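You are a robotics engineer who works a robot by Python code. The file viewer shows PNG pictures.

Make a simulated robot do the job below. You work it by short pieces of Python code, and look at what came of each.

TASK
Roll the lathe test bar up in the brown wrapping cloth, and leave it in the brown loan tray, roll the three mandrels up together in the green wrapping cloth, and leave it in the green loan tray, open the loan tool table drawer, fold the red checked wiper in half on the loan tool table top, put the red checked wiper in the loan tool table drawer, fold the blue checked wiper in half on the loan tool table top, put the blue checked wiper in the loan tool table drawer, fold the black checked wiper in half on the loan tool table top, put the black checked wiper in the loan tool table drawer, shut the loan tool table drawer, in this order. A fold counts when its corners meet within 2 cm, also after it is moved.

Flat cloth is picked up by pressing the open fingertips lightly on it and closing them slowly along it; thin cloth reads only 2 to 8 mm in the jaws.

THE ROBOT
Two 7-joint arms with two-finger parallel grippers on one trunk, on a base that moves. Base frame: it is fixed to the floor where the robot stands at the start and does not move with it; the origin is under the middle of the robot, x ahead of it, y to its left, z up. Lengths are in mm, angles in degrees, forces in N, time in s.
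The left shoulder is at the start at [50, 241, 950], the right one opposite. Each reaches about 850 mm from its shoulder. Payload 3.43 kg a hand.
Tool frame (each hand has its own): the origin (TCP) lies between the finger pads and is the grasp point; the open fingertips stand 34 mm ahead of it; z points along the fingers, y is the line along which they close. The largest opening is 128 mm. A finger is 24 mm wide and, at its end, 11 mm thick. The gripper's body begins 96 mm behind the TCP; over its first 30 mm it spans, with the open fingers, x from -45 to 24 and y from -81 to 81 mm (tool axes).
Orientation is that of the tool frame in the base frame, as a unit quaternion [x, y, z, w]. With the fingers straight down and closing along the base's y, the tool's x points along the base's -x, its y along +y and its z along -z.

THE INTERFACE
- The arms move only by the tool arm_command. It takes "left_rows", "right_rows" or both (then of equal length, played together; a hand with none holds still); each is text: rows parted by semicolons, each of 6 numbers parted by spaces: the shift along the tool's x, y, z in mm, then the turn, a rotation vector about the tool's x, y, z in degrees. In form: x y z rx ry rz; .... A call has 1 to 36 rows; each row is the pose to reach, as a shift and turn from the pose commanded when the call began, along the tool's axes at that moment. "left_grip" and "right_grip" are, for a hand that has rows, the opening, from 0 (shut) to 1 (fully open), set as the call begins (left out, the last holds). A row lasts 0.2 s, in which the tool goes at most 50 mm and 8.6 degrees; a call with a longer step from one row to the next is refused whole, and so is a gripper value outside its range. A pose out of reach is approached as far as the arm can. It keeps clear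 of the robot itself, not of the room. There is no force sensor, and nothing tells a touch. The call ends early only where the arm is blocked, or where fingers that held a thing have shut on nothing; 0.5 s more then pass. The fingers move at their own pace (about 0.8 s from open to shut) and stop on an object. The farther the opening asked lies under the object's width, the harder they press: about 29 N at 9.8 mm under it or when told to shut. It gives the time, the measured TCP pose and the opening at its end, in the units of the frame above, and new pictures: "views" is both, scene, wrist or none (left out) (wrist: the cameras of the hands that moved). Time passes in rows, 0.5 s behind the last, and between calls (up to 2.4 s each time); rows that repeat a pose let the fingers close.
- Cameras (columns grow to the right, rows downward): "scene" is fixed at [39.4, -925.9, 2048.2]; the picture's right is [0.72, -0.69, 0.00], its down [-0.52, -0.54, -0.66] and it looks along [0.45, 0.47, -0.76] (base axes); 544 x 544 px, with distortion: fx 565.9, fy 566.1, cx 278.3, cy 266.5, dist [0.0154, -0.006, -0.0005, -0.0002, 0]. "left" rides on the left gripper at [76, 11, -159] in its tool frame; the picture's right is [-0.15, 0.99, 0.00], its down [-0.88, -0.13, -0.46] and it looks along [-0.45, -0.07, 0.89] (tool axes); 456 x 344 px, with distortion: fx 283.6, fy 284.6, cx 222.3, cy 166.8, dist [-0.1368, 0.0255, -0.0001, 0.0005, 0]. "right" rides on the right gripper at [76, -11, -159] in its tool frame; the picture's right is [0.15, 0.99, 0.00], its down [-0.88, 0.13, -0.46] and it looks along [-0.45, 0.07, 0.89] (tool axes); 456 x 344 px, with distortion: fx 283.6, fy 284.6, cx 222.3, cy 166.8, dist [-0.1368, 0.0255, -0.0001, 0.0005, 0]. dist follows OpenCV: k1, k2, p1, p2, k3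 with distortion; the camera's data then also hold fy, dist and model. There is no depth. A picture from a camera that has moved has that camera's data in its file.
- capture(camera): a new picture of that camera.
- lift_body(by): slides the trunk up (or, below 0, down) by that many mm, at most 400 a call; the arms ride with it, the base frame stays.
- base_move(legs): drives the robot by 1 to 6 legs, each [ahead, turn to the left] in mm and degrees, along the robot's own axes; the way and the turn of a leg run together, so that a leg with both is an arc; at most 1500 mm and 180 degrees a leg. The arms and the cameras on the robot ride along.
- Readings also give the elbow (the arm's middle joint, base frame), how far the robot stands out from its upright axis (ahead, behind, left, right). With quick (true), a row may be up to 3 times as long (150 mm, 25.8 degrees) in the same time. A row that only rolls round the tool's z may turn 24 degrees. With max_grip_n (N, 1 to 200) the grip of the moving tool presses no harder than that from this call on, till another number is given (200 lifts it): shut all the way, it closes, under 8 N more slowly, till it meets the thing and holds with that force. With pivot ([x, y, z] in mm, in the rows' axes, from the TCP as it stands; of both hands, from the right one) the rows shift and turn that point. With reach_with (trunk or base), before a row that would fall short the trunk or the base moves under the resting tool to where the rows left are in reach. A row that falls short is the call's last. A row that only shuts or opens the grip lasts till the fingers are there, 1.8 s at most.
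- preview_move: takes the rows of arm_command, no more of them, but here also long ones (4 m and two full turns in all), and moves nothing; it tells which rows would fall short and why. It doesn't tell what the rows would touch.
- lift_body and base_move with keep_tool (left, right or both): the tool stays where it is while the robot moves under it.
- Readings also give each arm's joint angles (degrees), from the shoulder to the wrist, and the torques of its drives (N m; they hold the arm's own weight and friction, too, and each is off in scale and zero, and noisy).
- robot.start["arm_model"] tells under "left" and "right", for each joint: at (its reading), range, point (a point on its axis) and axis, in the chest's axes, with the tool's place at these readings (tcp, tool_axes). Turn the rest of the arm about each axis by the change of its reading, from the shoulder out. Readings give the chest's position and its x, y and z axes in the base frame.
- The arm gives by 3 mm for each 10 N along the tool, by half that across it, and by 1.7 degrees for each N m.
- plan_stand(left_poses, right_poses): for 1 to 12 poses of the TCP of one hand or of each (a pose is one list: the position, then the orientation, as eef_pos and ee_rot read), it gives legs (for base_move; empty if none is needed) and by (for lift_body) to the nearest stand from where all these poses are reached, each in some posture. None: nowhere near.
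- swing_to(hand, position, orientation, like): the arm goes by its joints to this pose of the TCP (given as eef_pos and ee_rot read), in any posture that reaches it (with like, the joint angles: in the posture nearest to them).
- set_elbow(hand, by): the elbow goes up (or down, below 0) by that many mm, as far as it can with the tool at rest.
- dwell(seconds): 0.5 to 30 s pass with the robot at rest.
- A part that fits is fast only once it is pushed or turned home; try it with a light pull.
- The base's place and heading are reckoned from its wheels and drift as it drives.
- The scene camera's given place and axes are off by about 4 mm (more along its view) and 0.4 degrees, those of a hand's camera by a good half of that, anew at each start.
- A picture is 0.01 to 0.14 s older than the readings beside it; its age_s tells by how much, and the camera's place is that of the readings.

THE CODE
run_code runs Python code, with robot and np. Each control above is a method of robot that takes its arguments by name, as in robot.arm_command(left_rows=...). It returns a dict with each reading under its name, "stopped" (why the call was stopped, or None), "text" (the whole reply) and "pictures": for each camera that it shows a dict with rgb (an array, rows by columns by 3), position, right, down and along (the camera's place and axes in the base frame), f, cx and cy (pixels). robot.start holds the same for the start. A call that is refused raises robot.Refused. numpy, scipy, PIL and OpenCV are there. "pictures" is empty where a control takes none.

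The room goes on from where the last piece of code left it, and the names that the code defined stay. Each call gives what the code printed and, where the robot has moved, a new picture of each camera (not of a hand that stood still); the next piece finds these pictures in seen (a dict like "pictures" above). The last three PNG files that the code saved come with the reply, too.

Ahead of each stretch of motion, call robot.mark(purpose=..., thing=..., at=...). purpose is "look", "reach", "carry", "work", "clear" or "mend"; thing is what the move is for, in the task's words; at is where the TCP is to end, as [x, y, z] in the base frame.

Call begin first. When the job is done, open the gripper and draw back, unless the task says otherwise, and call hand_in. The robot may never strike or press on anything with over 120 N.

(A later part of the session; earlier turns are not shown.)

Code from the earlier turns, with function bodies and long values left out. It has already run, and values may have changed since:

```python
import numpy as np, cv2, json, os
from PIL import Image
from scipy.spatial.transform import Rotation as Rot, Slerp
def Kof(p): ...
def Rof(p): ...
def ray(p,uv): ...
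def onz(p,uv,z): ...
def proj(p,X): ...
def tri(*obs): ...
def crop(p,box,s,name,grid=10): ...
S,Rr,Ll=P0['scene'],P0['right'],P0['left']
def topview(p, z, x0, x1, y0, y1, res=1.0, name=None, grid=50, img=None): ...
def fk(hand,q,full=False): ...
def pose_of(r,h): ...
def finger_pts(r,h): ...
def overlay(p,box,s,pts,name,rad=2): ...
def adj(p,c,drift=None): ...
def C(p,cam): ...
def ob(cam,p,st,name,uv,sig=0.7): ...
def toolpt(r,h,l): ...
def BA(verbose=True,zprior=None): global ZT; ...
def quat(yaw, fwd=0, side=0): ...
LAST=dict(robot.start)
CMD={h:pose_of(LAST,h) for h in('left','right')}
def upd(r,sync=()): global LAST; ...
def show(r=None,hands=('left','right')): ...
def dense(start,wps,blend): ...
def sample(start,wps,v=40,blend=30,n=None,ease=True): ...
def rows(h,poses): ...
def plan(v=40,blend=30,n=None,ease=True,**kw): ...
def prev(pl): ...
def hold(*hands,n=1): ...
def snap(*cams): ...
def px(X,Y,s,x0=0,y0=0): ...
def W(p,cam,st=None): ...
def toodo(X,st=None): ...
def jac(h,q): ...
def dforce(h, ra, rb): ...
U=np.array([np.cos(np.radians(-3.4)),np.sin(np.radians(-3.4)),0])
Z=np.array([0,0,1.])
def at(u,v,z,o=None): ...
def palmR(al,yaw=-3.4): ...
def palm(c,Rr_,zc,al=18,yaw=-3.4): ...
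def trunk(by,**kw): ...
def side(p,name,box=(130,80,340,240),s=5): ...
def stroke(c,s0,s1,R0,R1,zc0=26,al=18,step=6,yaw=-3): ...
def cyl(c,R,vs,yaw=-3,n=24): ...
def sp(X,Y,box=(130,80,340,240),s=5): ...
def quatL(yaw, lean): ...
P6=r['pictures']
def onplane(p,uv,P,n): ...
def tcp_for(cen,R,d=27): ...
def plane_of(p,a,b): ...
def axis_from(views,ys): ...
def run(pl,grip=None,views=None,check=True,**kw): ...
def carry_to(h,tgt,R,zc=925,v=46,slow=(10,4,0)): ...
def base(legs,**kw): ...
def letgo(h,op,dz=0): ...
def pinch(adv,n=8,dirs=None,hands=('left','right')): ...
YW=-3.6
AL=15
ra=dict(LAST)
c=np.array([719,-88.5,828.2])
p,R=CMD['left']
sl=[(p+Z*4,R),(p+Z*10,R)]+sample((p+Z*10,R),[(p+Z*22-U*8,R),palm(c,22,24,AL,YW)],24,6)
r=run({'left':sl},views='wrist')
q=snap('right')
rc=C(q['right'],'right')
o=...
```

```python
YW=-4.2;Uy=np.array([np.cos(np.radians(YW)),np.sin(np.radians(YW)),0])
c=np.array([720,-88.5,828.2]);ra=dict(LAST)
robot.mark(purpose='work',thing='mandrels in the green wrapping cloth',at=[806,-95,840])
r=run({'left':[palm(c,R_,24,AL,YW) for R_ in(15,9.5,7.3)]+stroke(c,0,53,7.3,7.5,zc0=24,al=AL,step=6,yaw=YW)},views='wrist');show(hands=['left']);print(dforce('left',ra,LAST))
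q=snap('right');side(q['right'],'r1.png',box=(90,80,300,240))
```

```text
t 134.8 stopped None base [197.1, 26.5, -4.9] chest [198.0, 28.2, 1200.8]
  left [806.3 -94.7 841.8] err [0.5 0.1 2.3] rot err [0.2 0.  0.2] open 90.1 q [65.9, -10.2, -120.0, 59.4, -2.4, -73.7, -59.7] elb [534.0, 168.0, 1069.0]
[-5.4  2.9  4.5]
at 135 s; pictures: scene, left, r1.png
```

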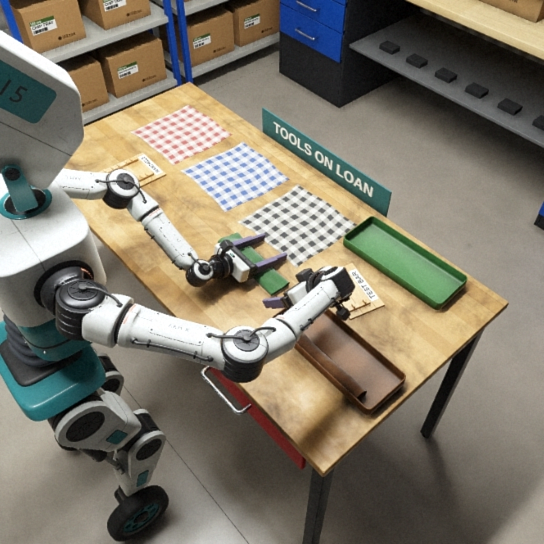

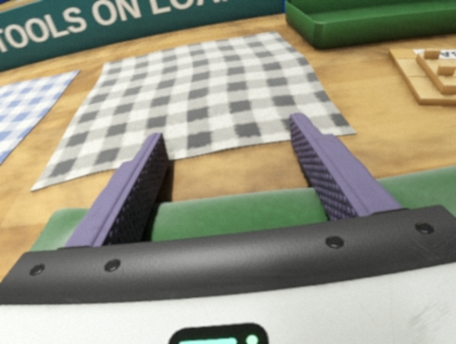

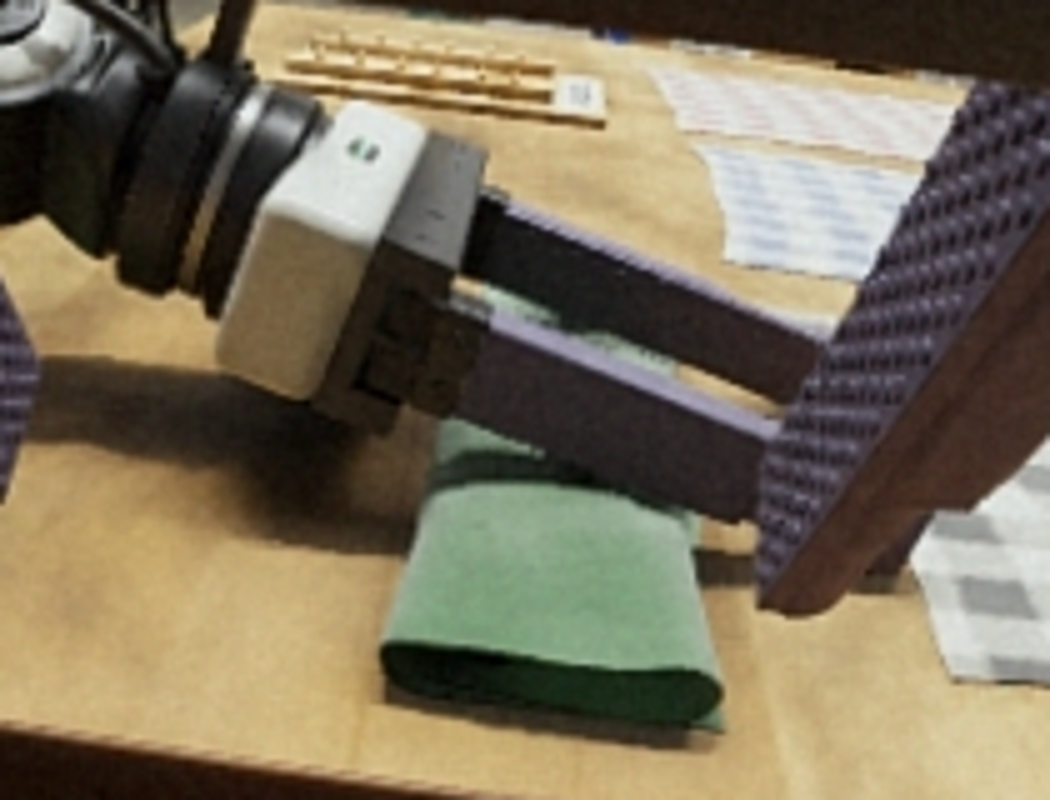

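```python
c=np.array([772.5,-92.3,828.2])
p,R=CMD['left']
sl=[(p+Z*4,R),(p+Z*10,R)]+sample((p+Z*10,R),[(p+Z*22-U*8,R),palm(c,21,23,AL,YW)],24,6)
pl={'left':sl,'right':sample(CMD['right'],[([770,-292,915],quatL(86,42))],n=len(sl))}
robot.mark(purpose='work',thing='mandrels in the green wrapping cloth',at=[838,-97,844])
r=run(pl,views='wrist');show(hands=['left'])
rc=C(r['pictures']['right'],'right')
o=overlay(rc,(160,80,290,200),9,cyl(c,9,[-83],YW)+cyl(c-U*17-Z,8,[-83],YW)+cyl(c-U*32-2*Z,7,[-83],YW)+cyl(c,10.5,[-53],YW),None)
Image.fromarray(o[::-1,::-1]).save('r2.png')
topview(C(r['pictures']['left'],'left'),830,690,890,-240,60,0.33,'t.png',grid=20);
```

```text
t 136.5 stopped None base [197.1, 26.5, -4.9] chest [198.3, 28.1, 1200.4]
  left [759.1 -90.9 867.1] err [0.2 0.4 1.1] rot err [-0.2  0.1  0.1] open 90.1 q [69.3, -7.2, -119.9, 75.4, -1.0, -85.3, -59.9] elb [546.0, 183.0, 1083.0]
at 136 s; pictures: scene, right, left, r2.png, t.png
```

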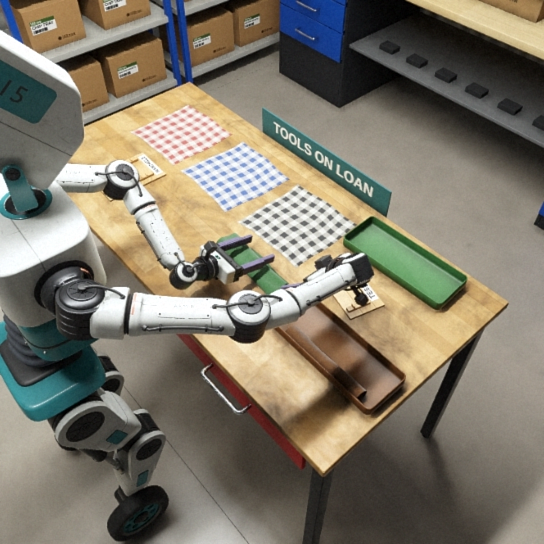

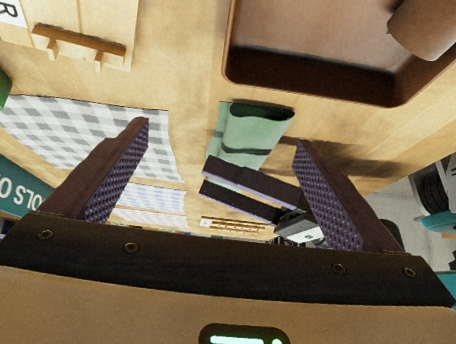

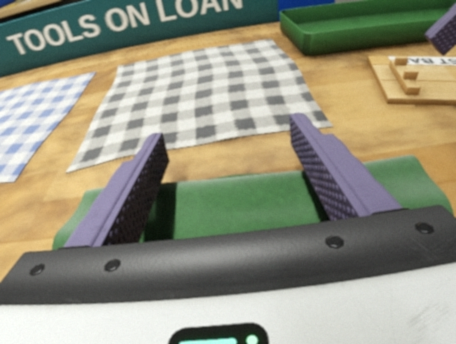

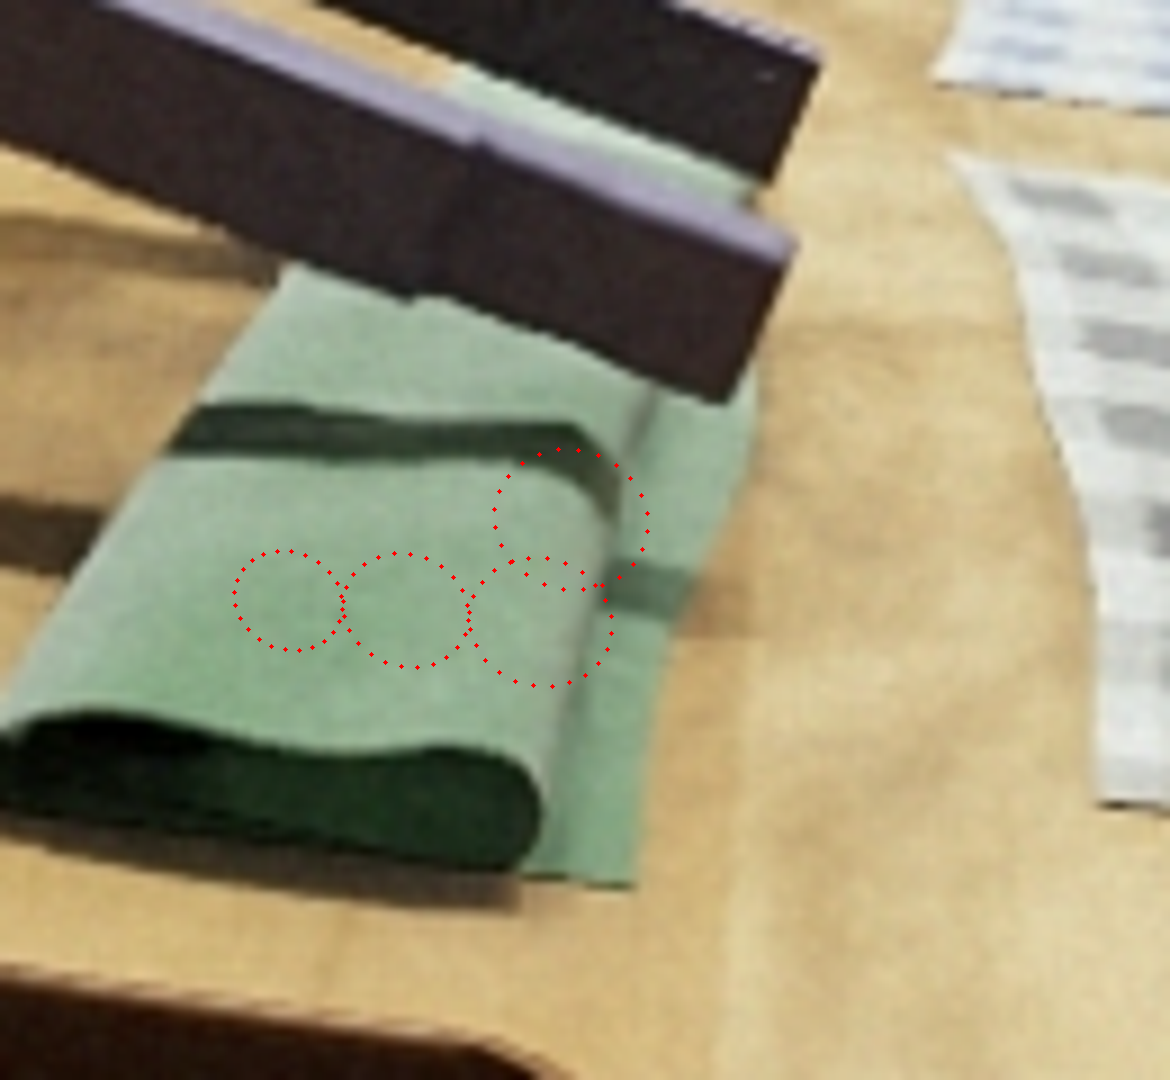

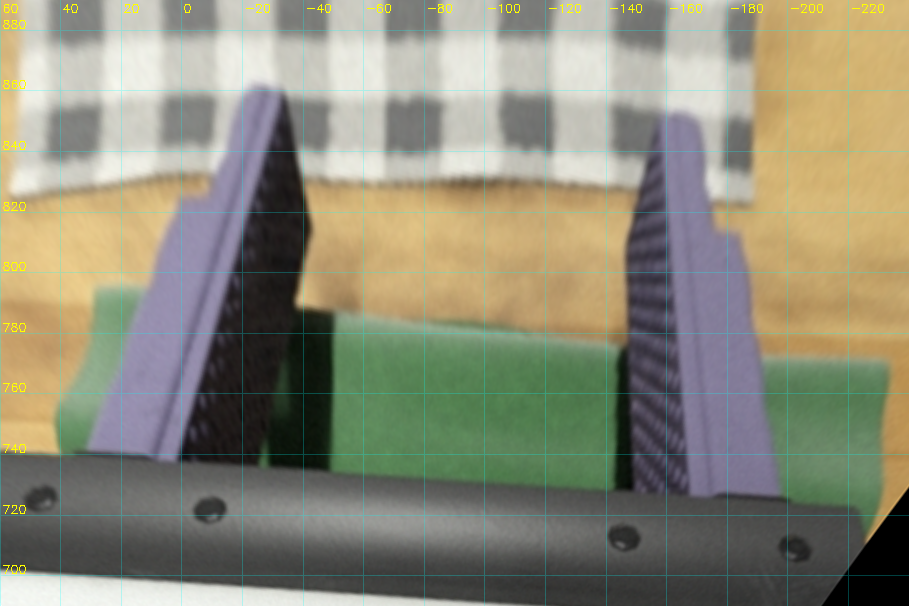

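```python
YW=-5.8;Uy=np.array([np.cos(np.radians(YW)),np.sin(np.radians(YW)),0])
c=np.array([766.5,-92,828.2]);ra=dict(LAST)
r=run({'left':[palm(c,R_,23,AL,YW) for R_ in(15,9.5,7.5)]+stroke(c,0,47,7.5,8.3,zc0=23,al=AL,step=6,yaw=YW)},views='wrist');show(hands=['left']);print(dforce('left',ra,LAST))
q=snap('right');side(q['right'],'r1.png',box=(110,80,320,240))
```

```text
t 139.2 stopped None base [197.2, 26.5, -4.9] chest [198.1, 28.2, 1200.4]
  left [841.4 -99.4 843.2] err [-0.2  0.2  1.6] rot err [-0.  -0.   0.2] open 90.1 q [65.9, -11.8, -119.5, 50.6, -2.6, -64.9, -60.2] elb [531.0, 160.0, 1069.0]
[-5.1  3.   3.4]
at 139 s; pictures: scene, left, r1.png
```

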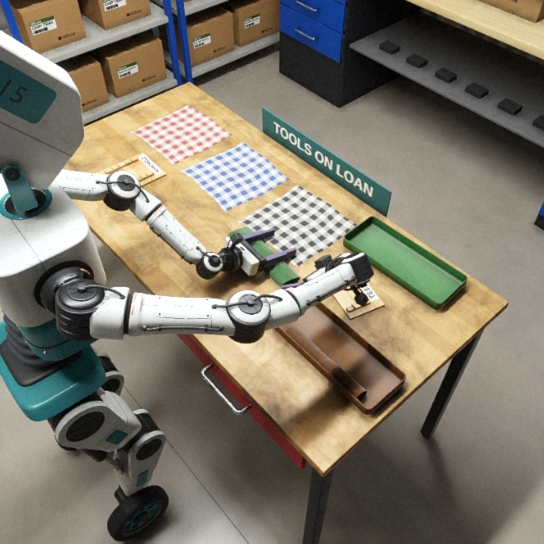

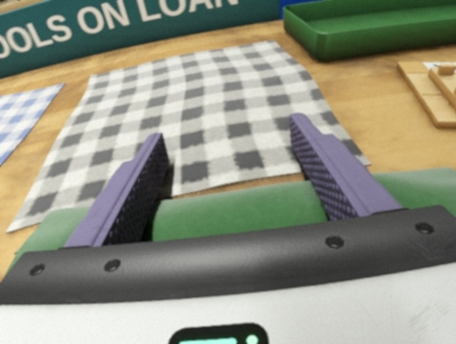

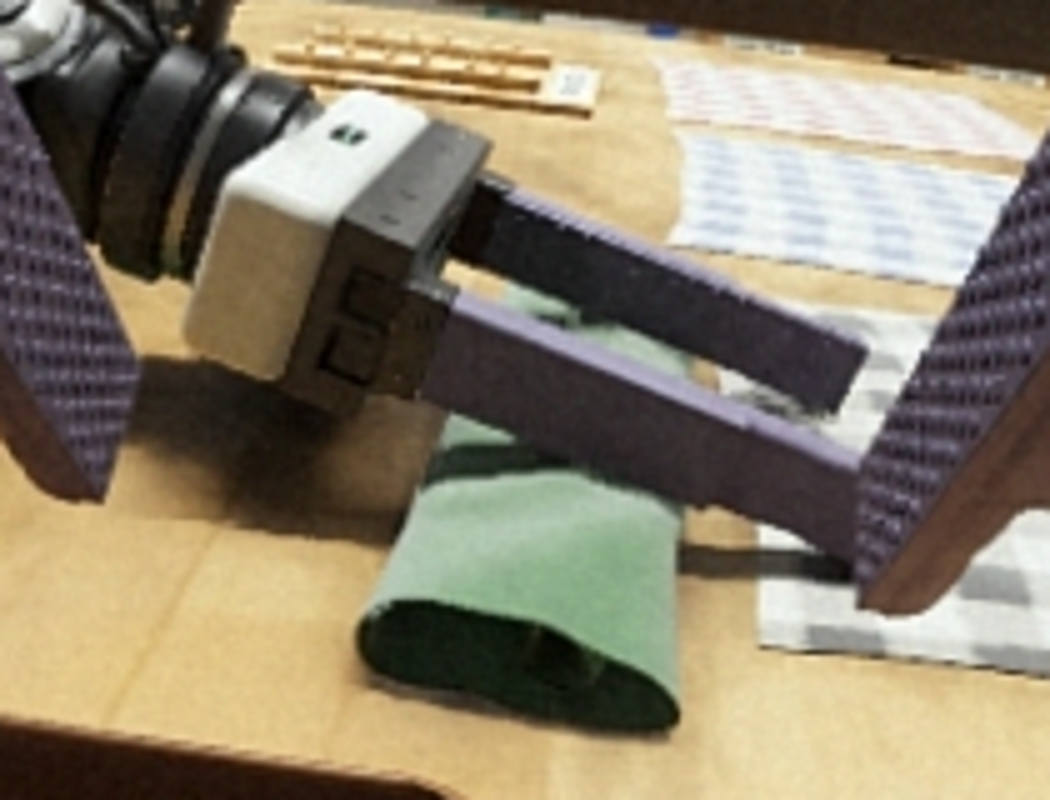

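```python
robot.mark(purpose='clear',thing='mandrels in the green wrapping cloth',at=[700,200,980])
p,R=CMD['left']
sl=[(p+Z*d,R) for d in(2.5,5,9)]+sample((p+Z*9,R),[(p+Z*50-U*15,R),([745,60,965],Rot.from_euler('z',-5,degrees=True)*quat(-135,35)),([680,190,980],quat(-93))],48,22)
r=run({'left':sl},views='both');show()
q=snap('right');side(q['right'],'r1.png',box=(110,80,320,240))
A_,B_=P6['scene']['rgb'],r['pictures']['scene']['rgb']
Image.fromarray(np.hstack([A_[230:544,0:220],B_[230:544,0:220]])).resize((1760,1256),Image.BICUBIC).save('body.png')
```

```text
t 143.6 stopped None base [197.1, 26.5, -4.9] chest [198.3, 28.1, 1199.1]
  left [679.8 190.1 980.1] err [-0.2  0.1  0.1] rot err [ 0.2 -0.   0. ] open 90.1 q [78.1, 42.9, -71.2, 101.5, 83.4, -102.1, -31.4] elb [522.0, 439.0, 1156.0]
  right [ 769.7 -292.3  915.4] err [-0.3 -0.3  0.4] rot err [ 0.3 -0.1  0.1] open 109.7 q [76.1, 36.4, -81.6, 37.0, 125.8, -83.9, -96.8] elb [465.0, -406.0, 1139.0]
at 144 s; pictures: scene, left, r1.png, body.png
```

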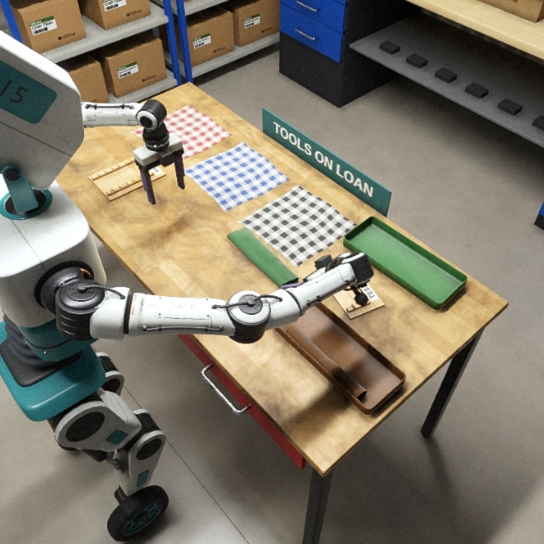

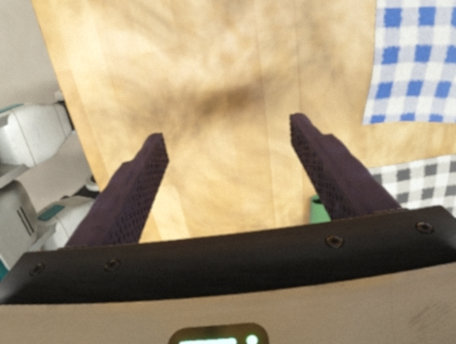

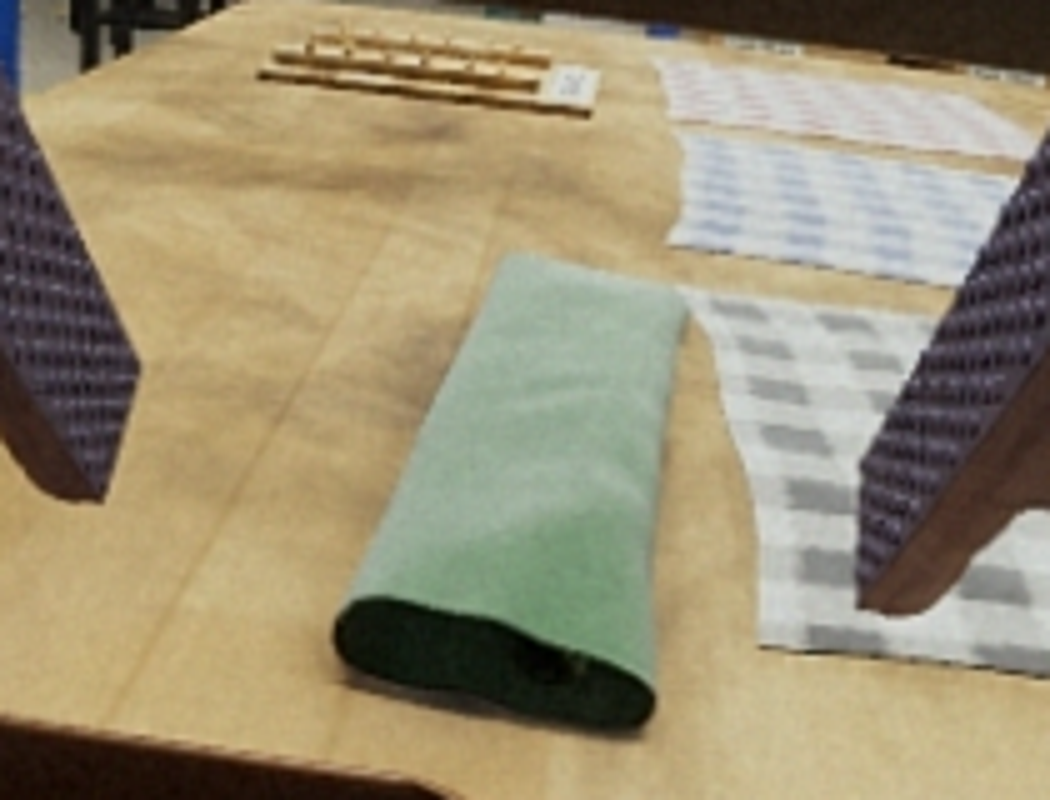

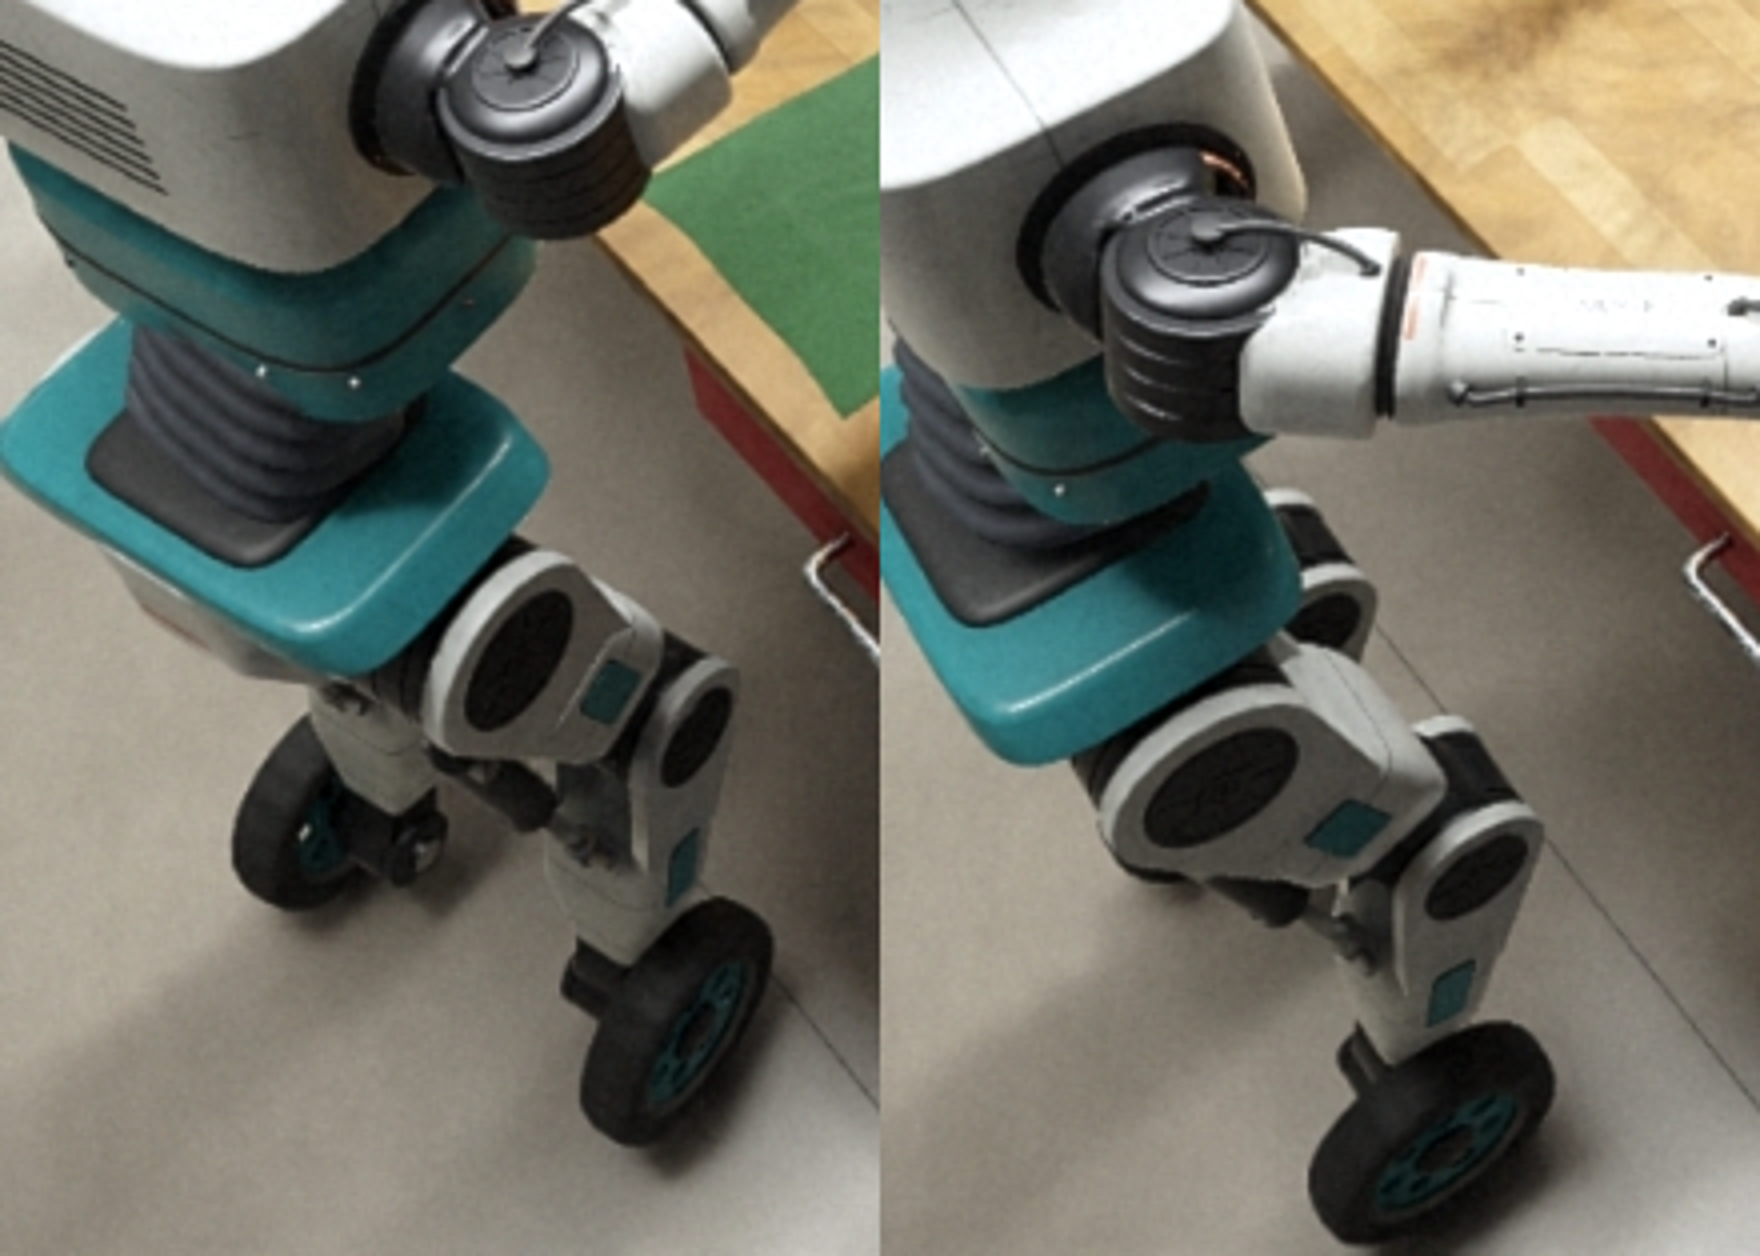

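```python
def inrobot(p,b):
    q=dict(p);D=Rot.from_euler('z',-b[2],degrees=True).as_matrix()
    q['position']=D@(p['position']-[b[0],b[1],0]);q['right'],q['down'],q['along']=Rof(p)@D.T;return q
Sc=C(S,'scene');SA=inrobot(Sc,(256.5+2.9,33+1.2,15));SB=inrobot(Sc,(197.1+2,26.5-2.3,-4.9))
for n,a,b in[('hip',(520,658),(342,787)),('knee',(695,736),(597,868)),('hub',(700,1022),(557,1158)),('plate rear',(345,675),(160,766)),('plate front',(548,465),(420,597)),('screw',(354,381),(180,490)),('screw2',(262,372),(105,450)),('thigh tag',(612,692),(467,828)),('shoulder',(520,62),(325,235))]:
    print(n,tri((SA,px(*a,4,0,230)),(SB,px(*b,4,0,230))))
for z in(950,1000,1050): print('chest front corner',onz(SB,px(425,210,4,0,230),z),'belly front',onz(SA,px(535,270,4,0,230),z))
crop(S,(335,205,480,320),8,'s.png',10)
```

```text
hip (array([ -41.9, -191.9,  753.8]), [array([-0.4, -0.5]), array([0.2, 0.6])])
knee (array([  83.3, -177.6,  423.2]), [array([-0.8, -1.1]), array([0.5, 1.4])])
hub (array([ -37.2, -241.4,  181.9]), [array([0.2, 0.3]), array([-0.1, -0.4])])
plate rear (array([-119.4, -132.5,  793.9]), [array([0.4, 0.5]), array([-0.2, -0.6])])
plate front (array([  48.6, -154.5,  828.6]), [array([-0.6, -0.8]), array([0.3, 1. ])])
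screw (array([ -37.9, -129.5, 1005.2]), [array([-0.3, -0.4]), array([0.2, 0.5])])
screw2 (array([ -58.7,  -78.7, 1002.8]), [array([-0.5, -0.7]), array([0.3, 0.8])])
thigh tag (array([  11.6, -196.3,  627.4]), [array([-0.6, -0.7]), array([0.3, 0.9])])
shoulder (array([  64.9, -212.9, 1220.8]), [array([-0.9, -1.3]), array([0.6, 1.6])])
chest front corner [170.1  14.5 950. ] belly front [ 102.8 -128.4  950. ]
chest front corner [ 158.9  -29.6 1000. ] belly front [  77.3 -162.  1000. ]
chest front corner [ 147.7  -73.7 1050. ] belly front [  51.8 -195.5 1050. ]
at 144 s; pictures: s.png
```

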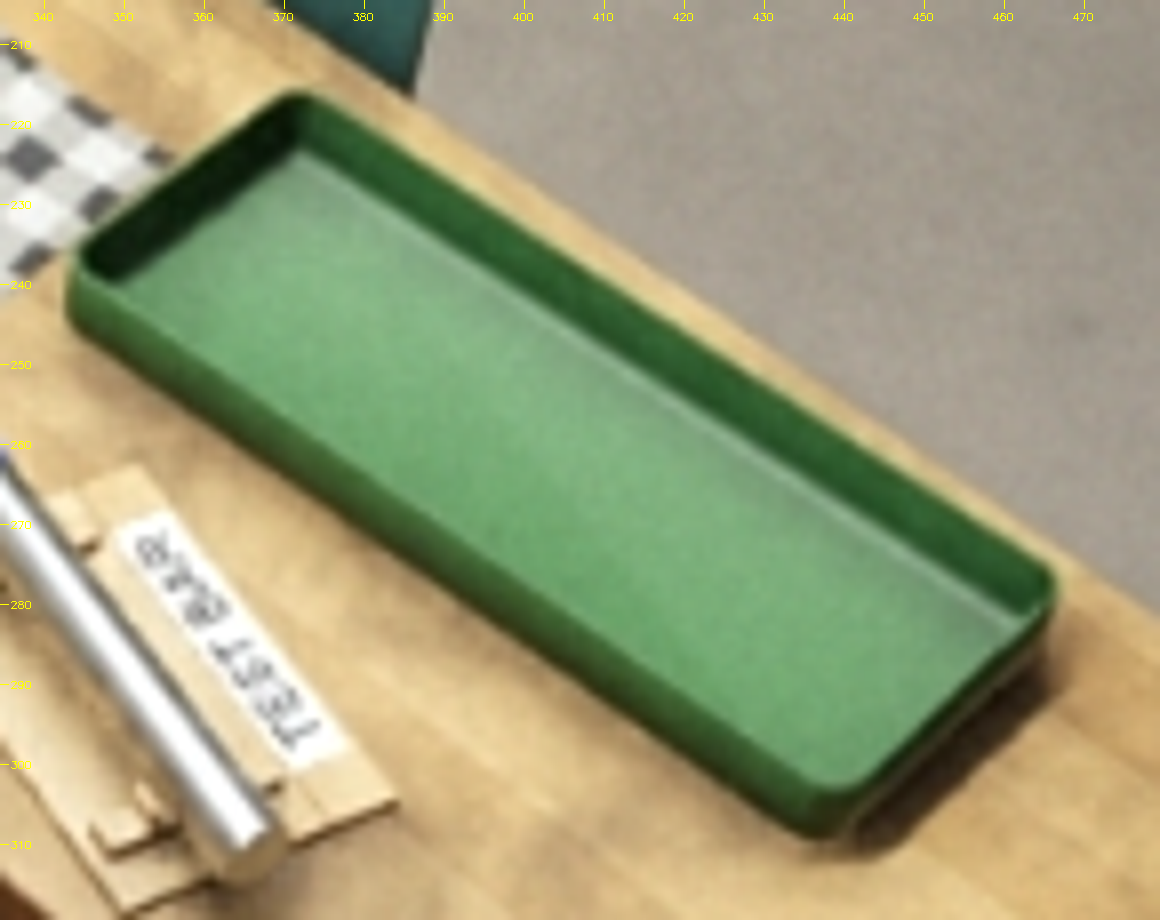

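```python
for n,us in(('near',((105,280),(800,775))),('far',((330,100),(1035,562))),('ends',((185,168),(945,700)))):
    print(n,[onz(Sc,px(*u,8,335,205),851) for u in us])
robot.mark(purpose='reach',thing='mandrels rolled in the green wrapping cloth',at=[795,-95,860])
r=base([[119,25]],keep_tool='both');print(r['stopped'])
trunk(-90,keep_tool='both');
```

```text
near [array([1001.3, -242. ,  851. ]), array([ 996.3, -554.9,  851. ])]
far [array([1135.4, -238.3,  851. ]), array([1133. , -556.3,  851. ])]
ends [array([1067.2, -224.1,  851. ]), array([1058.5, -570. ,  851. ])]
t 148.2 stopped None base [311.4, 43.2, 19.9] chest [311.4, 42.4, 1200.3]
  left [676.5 189.1 980.8] err [0. 0. 0.] rot err [0. 0. 0.] open 90.1 q [79.1, 15.2, -75.2, 102.8, 82.2, -103.7, -27.3] elb [537.0, 447.0, 1148.0]
  right [ 765.4 -294.   915.8] err [0. 0. 0.] rot err [0. 0. 0.] open 109.7 q [64.3, 105.9, -92.1, 96.3, 142.2, -61.4, -100.9] elb [487.0, -473.0, 1228.0]
None
t 150.0 stopped None base [311.4, 43.3, 19.9] chest [311.5, 42.4, 1110.4]
  left [676.4 189.5 981.6] err [0. 0. 0.] rot err [0. 0. 0.] open 90.1 q [87.9, 12.8, -67.9, 99.4, 91.6, -111.6, -26.0] elb [548.0, 438.0, 1106.0]
  right [ 765.2 -294.   917. ] err [0. 0. 0.] rot err [0. 0. 0.] open 109.7 q [66.5, 111.5, -78.6, 100.0, 139.6, -72.8, -89.2] elb [460.0, -475.0, 1152.0]
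at 150 s; pictures: scene, right, left
```

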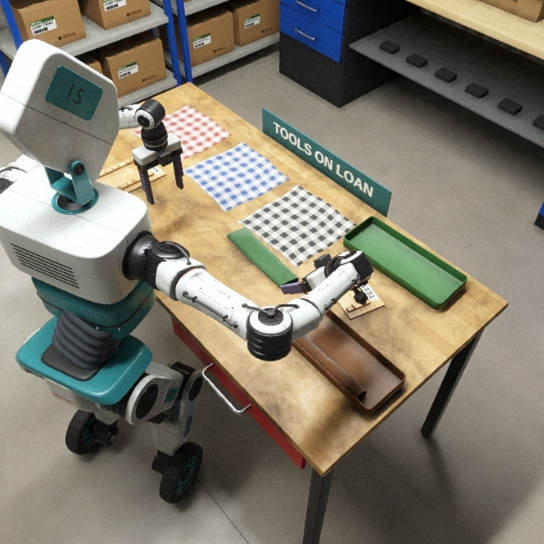

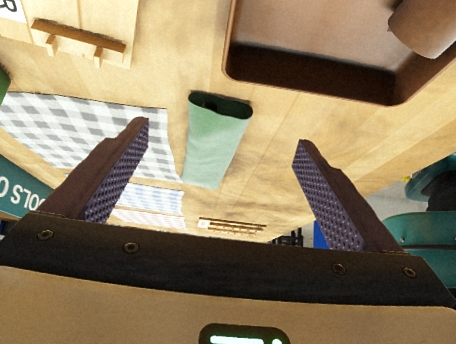

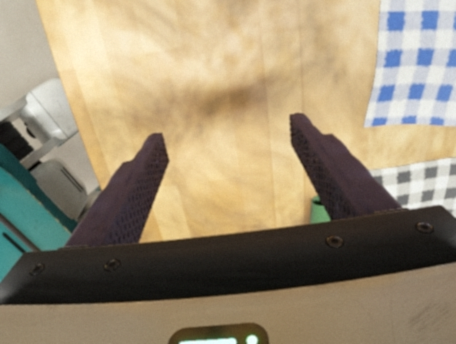

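```python
Rp=quatL(84.2,-8);cp=np.array([792,-97,822.5]);gp=tcp_for(cp,Rp,34)
Rd=Rot.from_euler('y',-5,degrees=True)*quatL(89.3,-8);gd=tcp_for([1047,-388,829],Rd,34)
hov=[([785,-150,945],quatL(85,8)),(gp-Rp.apply([0,0,65]),Rp)]
prev(plan(right=hov+[(gp,Rp),(gp+Z*80,Rp),(gd+Z*75,Rd),(gd,Rd)],v=48))
```

```text
19 rows: every row is in reach
at 150 s; pictures: scene
```

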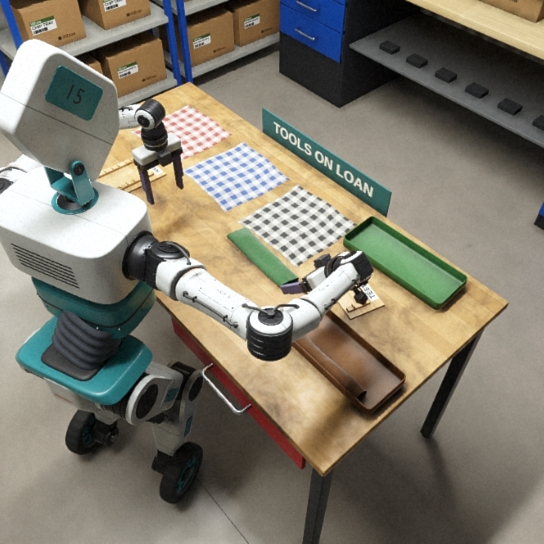

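```python
pre=seen['right']
r=run(plan(right=hov,v=45,blend=20),grip={'right':78},views='both');show(hands=['right'])
topview(C(r['pictures']['right'],'right'),830,700,900,-250,60,0.33,'t.png',grid=20);
topview(W(r['pictures']['scene'],'scene'),830,700,900,-250,60,0.33,'t2.png',grid=20);
rc=C(pre,'right');print('right end',onz(rc,(220,103),828),'left end',onz(rc,(200,185),838))
```

```text
t 152.1 stopped None base [311.4, 43.2, 19.9] chest [311.4, 42.3, 1110.9]
  right [793.2 -83.1 919.1] err [-0.2  0.2 -1.4] rot err [-0.  0.  0.] open 77.7 q [80.1, 54.3, -69.9, 111.2, 87.7, -111.3, -9.0] elb [705.0, -328.0, 1084.0]
right end [ 774.7 -227.7  828. ] left end [799.4  11.8 838. ]
at 152 s; pictures: scene, right, t.png, t2.png
```

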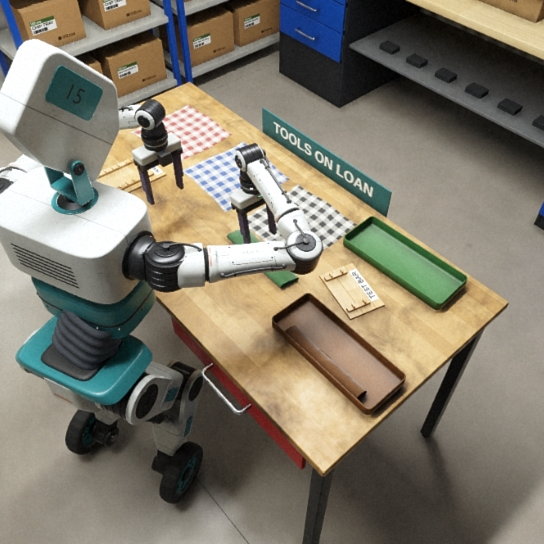

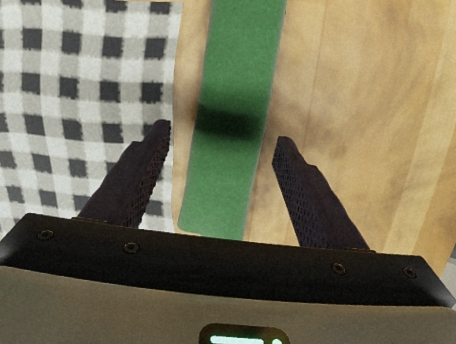

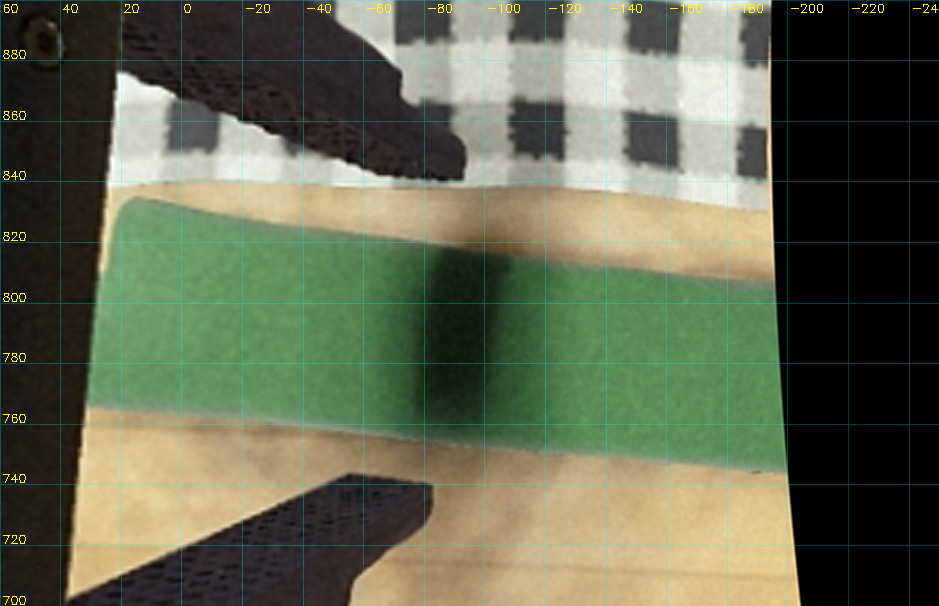

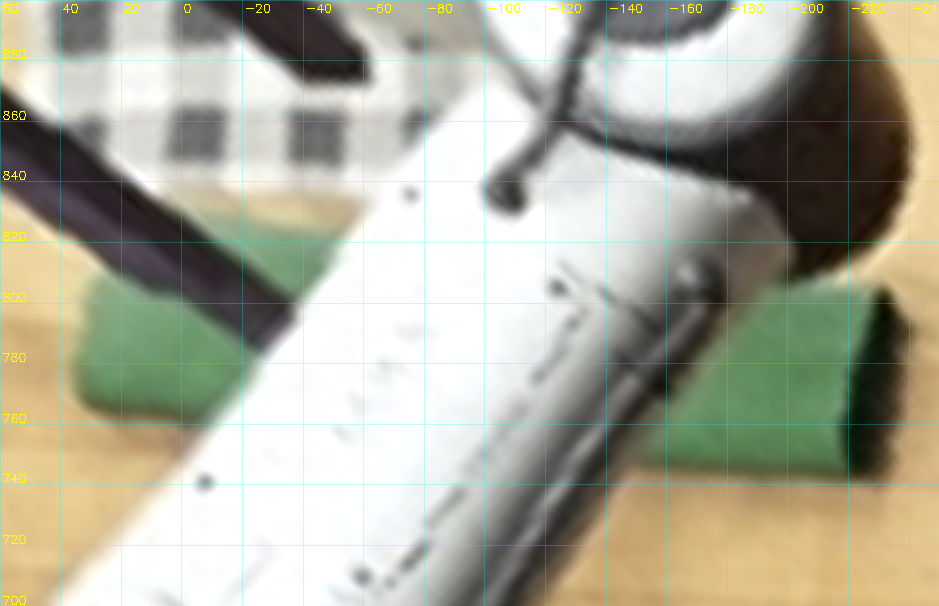

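```python
Rp=quatL(83.8,-8);cp=np.array([785,-98,822.8]);gp=tcp_for(cp,Rp,34)
robot.mark(purpose='reach',thing='mandrels rolled in the green wrapping cloth',at=list(np.round(gp)))
run(plan(right=[(gp-Rp.apply([0,0,35]),Rp),(gp,Rp)],v=18,blend=6),grip={'right':75});show(hands=['right'])
r=run(hold('right'),grip={'right':0},max_grip_n=20,views='wrist');show(hands=['right'])
```

```text
t 153.4 stopped None base [311.4, 43.2, 19.9] chest [311.3, 42.4, 1111.3]
  right [785.8 -93.1 856. ] err [ 0.3  0.2 -0.5] rot err [-0.2 -0.  -0.2] open 74.8 q [75.8, 57.6, -76.9, 113.9, 82.3, -102.1, -8.8] elb [693.0, -344.0, 1071.0]
t 154.8 stopped None base [311.4, 43.2, 19.9] chest [311.3, 42.5, 1111.2]
  right [785.5 -92.6 856. ] err [-0.   0.7 -0.5] rot err [-0.1 -0.1  0. ] open 50.4 q [75.8, 57.7, -76.9, 114.1, 82.2, -102.0, -8.9] elb [693.0, -344.0, 1071.0]
at 155 s; pictures: scene, right
```

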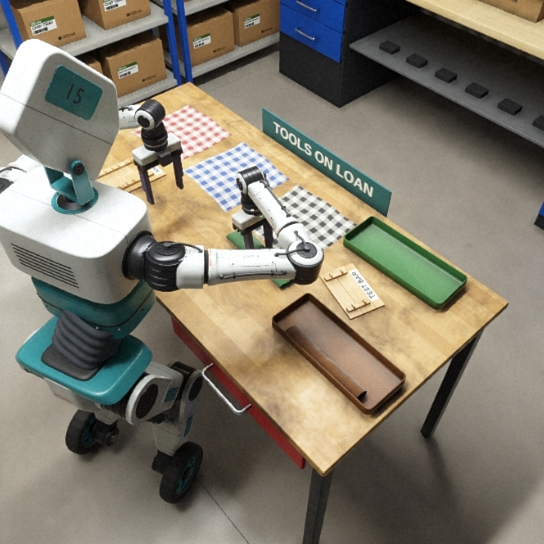

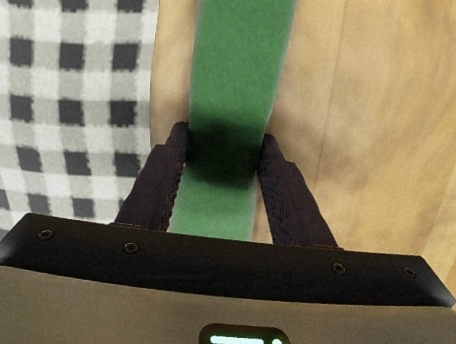

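```python
robot.mark(purpose='carry',thing='mandrels rolled in the green wrapping cloth',at=[1047,-383,863])
p,R=CMD['right']
r=run({'right':[(p+Z*d,R) for d in(3,9,18,32,48,60,66)]},views='both');show(hands=['right'])
crop(r['pictures']['scene'],(200,190,330,310),7,'s.png',0)
```

```text
!! time: 156.3
left_eef_pos: [676.5, 189.2, 980.9]
left_ee_rot: [0.724, 0.69, -0.001, 0.001]
left_opening: 90.1
left_joint angles: [87.9, 12.8, -67.9, 99.4, 91.6, -111.6, -26.0]
left_joint torques: [10.76, -0.37, 8.24, -0.54, 0.02, -0.13, 0.05]
left_elbow: [548.0, 438.0, 1106.0]
right_eef_pos: [785.5, -93.3, 905.6]
right_ee_rot: [-0.666, 0.743, -0.046, -0.054]
right_opening: 29.9
right_joint angles: [83.9, 57.6, -77.0, 113.7, 89.1, -106.6, -8.4]
right_joint torques: [10.52, 0.3, 6.46, -0.93, 0.06, -0.19, 0.04]
right_elbow: [697.0, -342.0, 1095.0]
right joints allow a turn about the tool's z of: [180.0, -160.0]
trunk travel left (down, up): [-281.0, 120.0]
robot x, y, heading: [311.4, 43.2, 19.9]
stands out: [480.0, 280.0, 350.0, 560.0]
chest position: [311.5, 42.4, 1109.8]
chest axes: [[0.9407, 0.3391, 0.0], [-0.3391, 0.9407, 0.0001], [0.0001, -0.0001, 1.0]]
stopped in row 6 (right hand): the held thing left the tool; the commanded pose is now the measured one
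Traceback (most recent call last):
  File "code88", line 4, in <module>
    r=run({'right':[(p+Z*d,R) for d in(3,9,18,32,48,60,66)]},views='both');show(hands=['right'])
  File "code60", line 10, in run
    raise RuntimeError('call ended early')
RuntimeError: call ended early
at 156 s; pictures: scene, right
```

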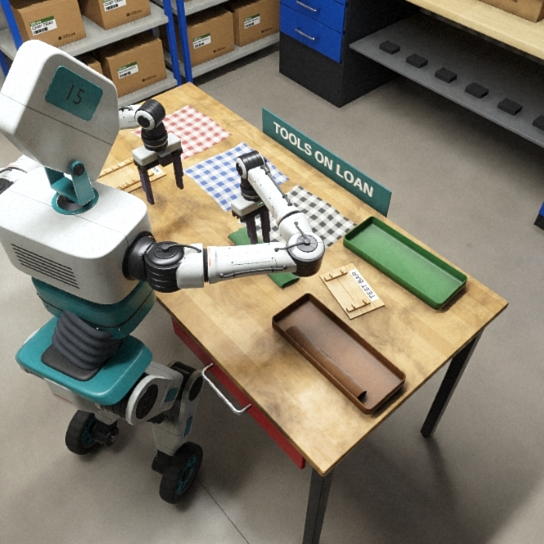

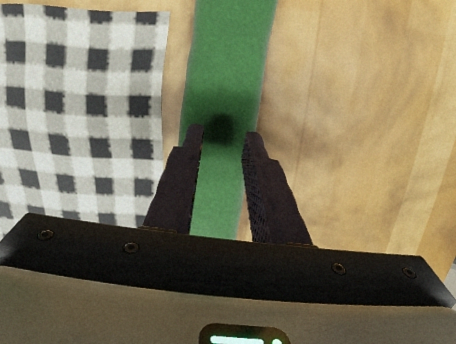

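```python
q=snap('right','left','scene');show()
topview(C(q['right'],'right'),830,700,900,-250,60,0.33,'t.png',grid=20);
crop(q['scene'],(200,190,330,310),7,'s.png',0)
crop(q['left'],(260,150,400,230),7,'l1.png',0)
```

```text
t 156.3 stopped stopped in row 6 (right hand): the held thing left the tool; the commanded pose is now the measured one base [311.4, 43.2, 19.9] chest [311.5, 42.4, 1109.8]
  left [676.5 189.2 980.9] err [ 0.1 -0.3 -0.7] rot err [0. 0. 0.] open 90.1 q [87.9, 12.8, -67.9, 99.4, 91.6, -111.6, -26.0] elb [548.0, 438.0, 1106.0]
  right [785.5 -93.3 905.6] err [0. 0. 0.] rot err [0. 0. 0.] open 29.9 q [83.9, 57.6, -77.0, 113.7, 89.1, -106.6, -8.4] elb [697.0, -342.0, 1095.0]
at 157 s; pictures: t.png, s.png, l1.png
```

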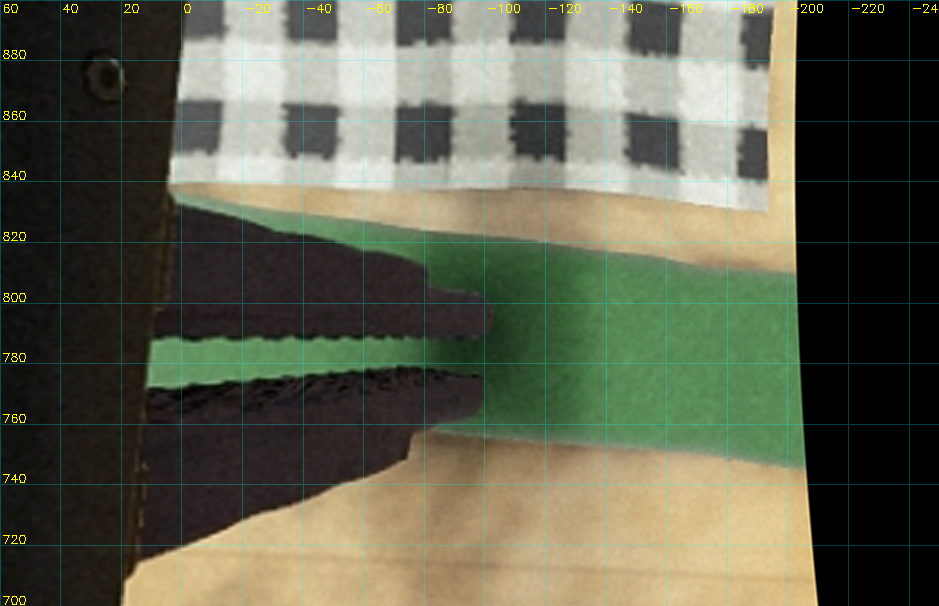

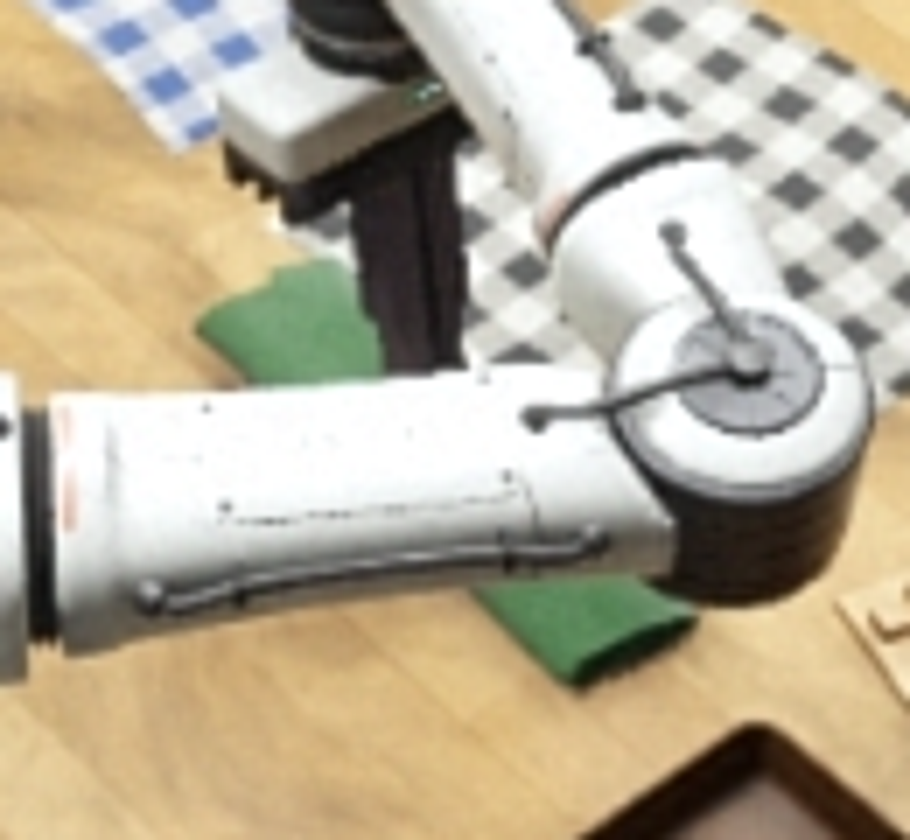

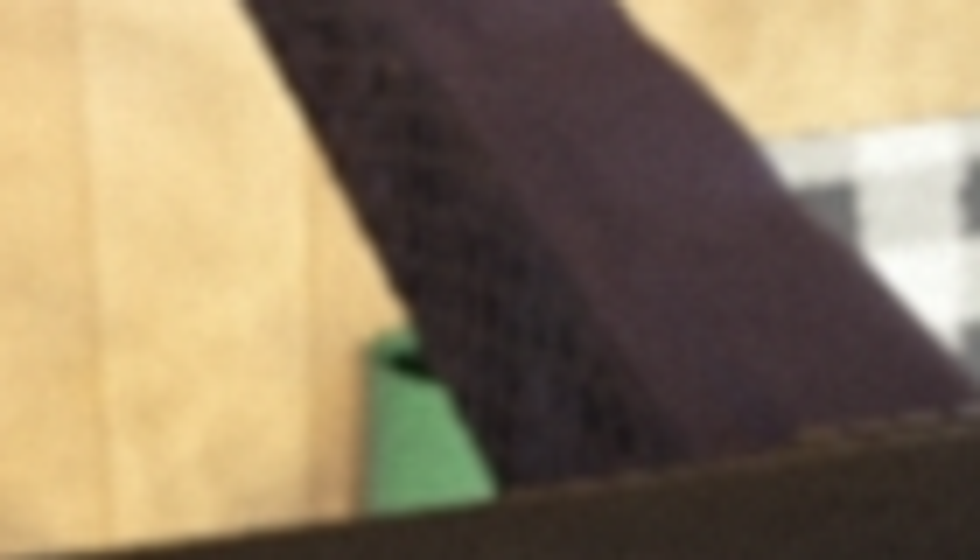

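```python
robot.mark(purpose='mend',thing='mandrels rolled in the green wrapping cloth',at=[800,25,860])
RL=quatL(-96.8,20);print(RL.apply([0,0,1]))
tl=np.array([801,14,828.]);gl=tcp_for(tl,RL,34)
Rq=quatL(83.2,4)
pl=plan(left=[(gl-RL.apply([0,0,60]),RL)],right=[([788,-101,915],Rq)],v=42)
ex=plan(left=[(gl-RL.apply([0,0,60]),RL),(gl,RL),(gl+[-2,-20,62],RL)],right=[([788,-101,915],Rq),([788,-99,857],Rq)],v=42);prev(ex)
r=run(pl,grip={'left':86,'right':82},max_grip_n=200,views='both');show()
topview(C(r['pictures']['left'],'left'),830,700,900,-150,100,0.25,'t.png',grid=20);
```

```text
[-0.  -0.3 -0.9]
9 rows: every row is in reach
t 158.7 stopped None base [311.4, 43.2, 19.9] chest [311.6, 42.3, 1109.0]
  left [804.6  45.5 914.7] err [-0.2 -0.4 -1.6] rot err [ 0.1  0.2 -0.3] open 86.1 q [84.4, -11.5, -73.2, 53.4, 91.0, -89.1, -52.9] elb [585.0, 312.0, 1085.0]
  right [ 787.7 -100.5  915. ] err [-0.3  0.5  0. ] rot err [-0.2  0.2  0.2] open 82.2 q [82.3, 67.7, -72.8, 117.2, 93.0, -96.5, -14.2] elb [662.0, -385.0, 1097.0]
at 159 s; pictures: scene, right, left, t.png
```

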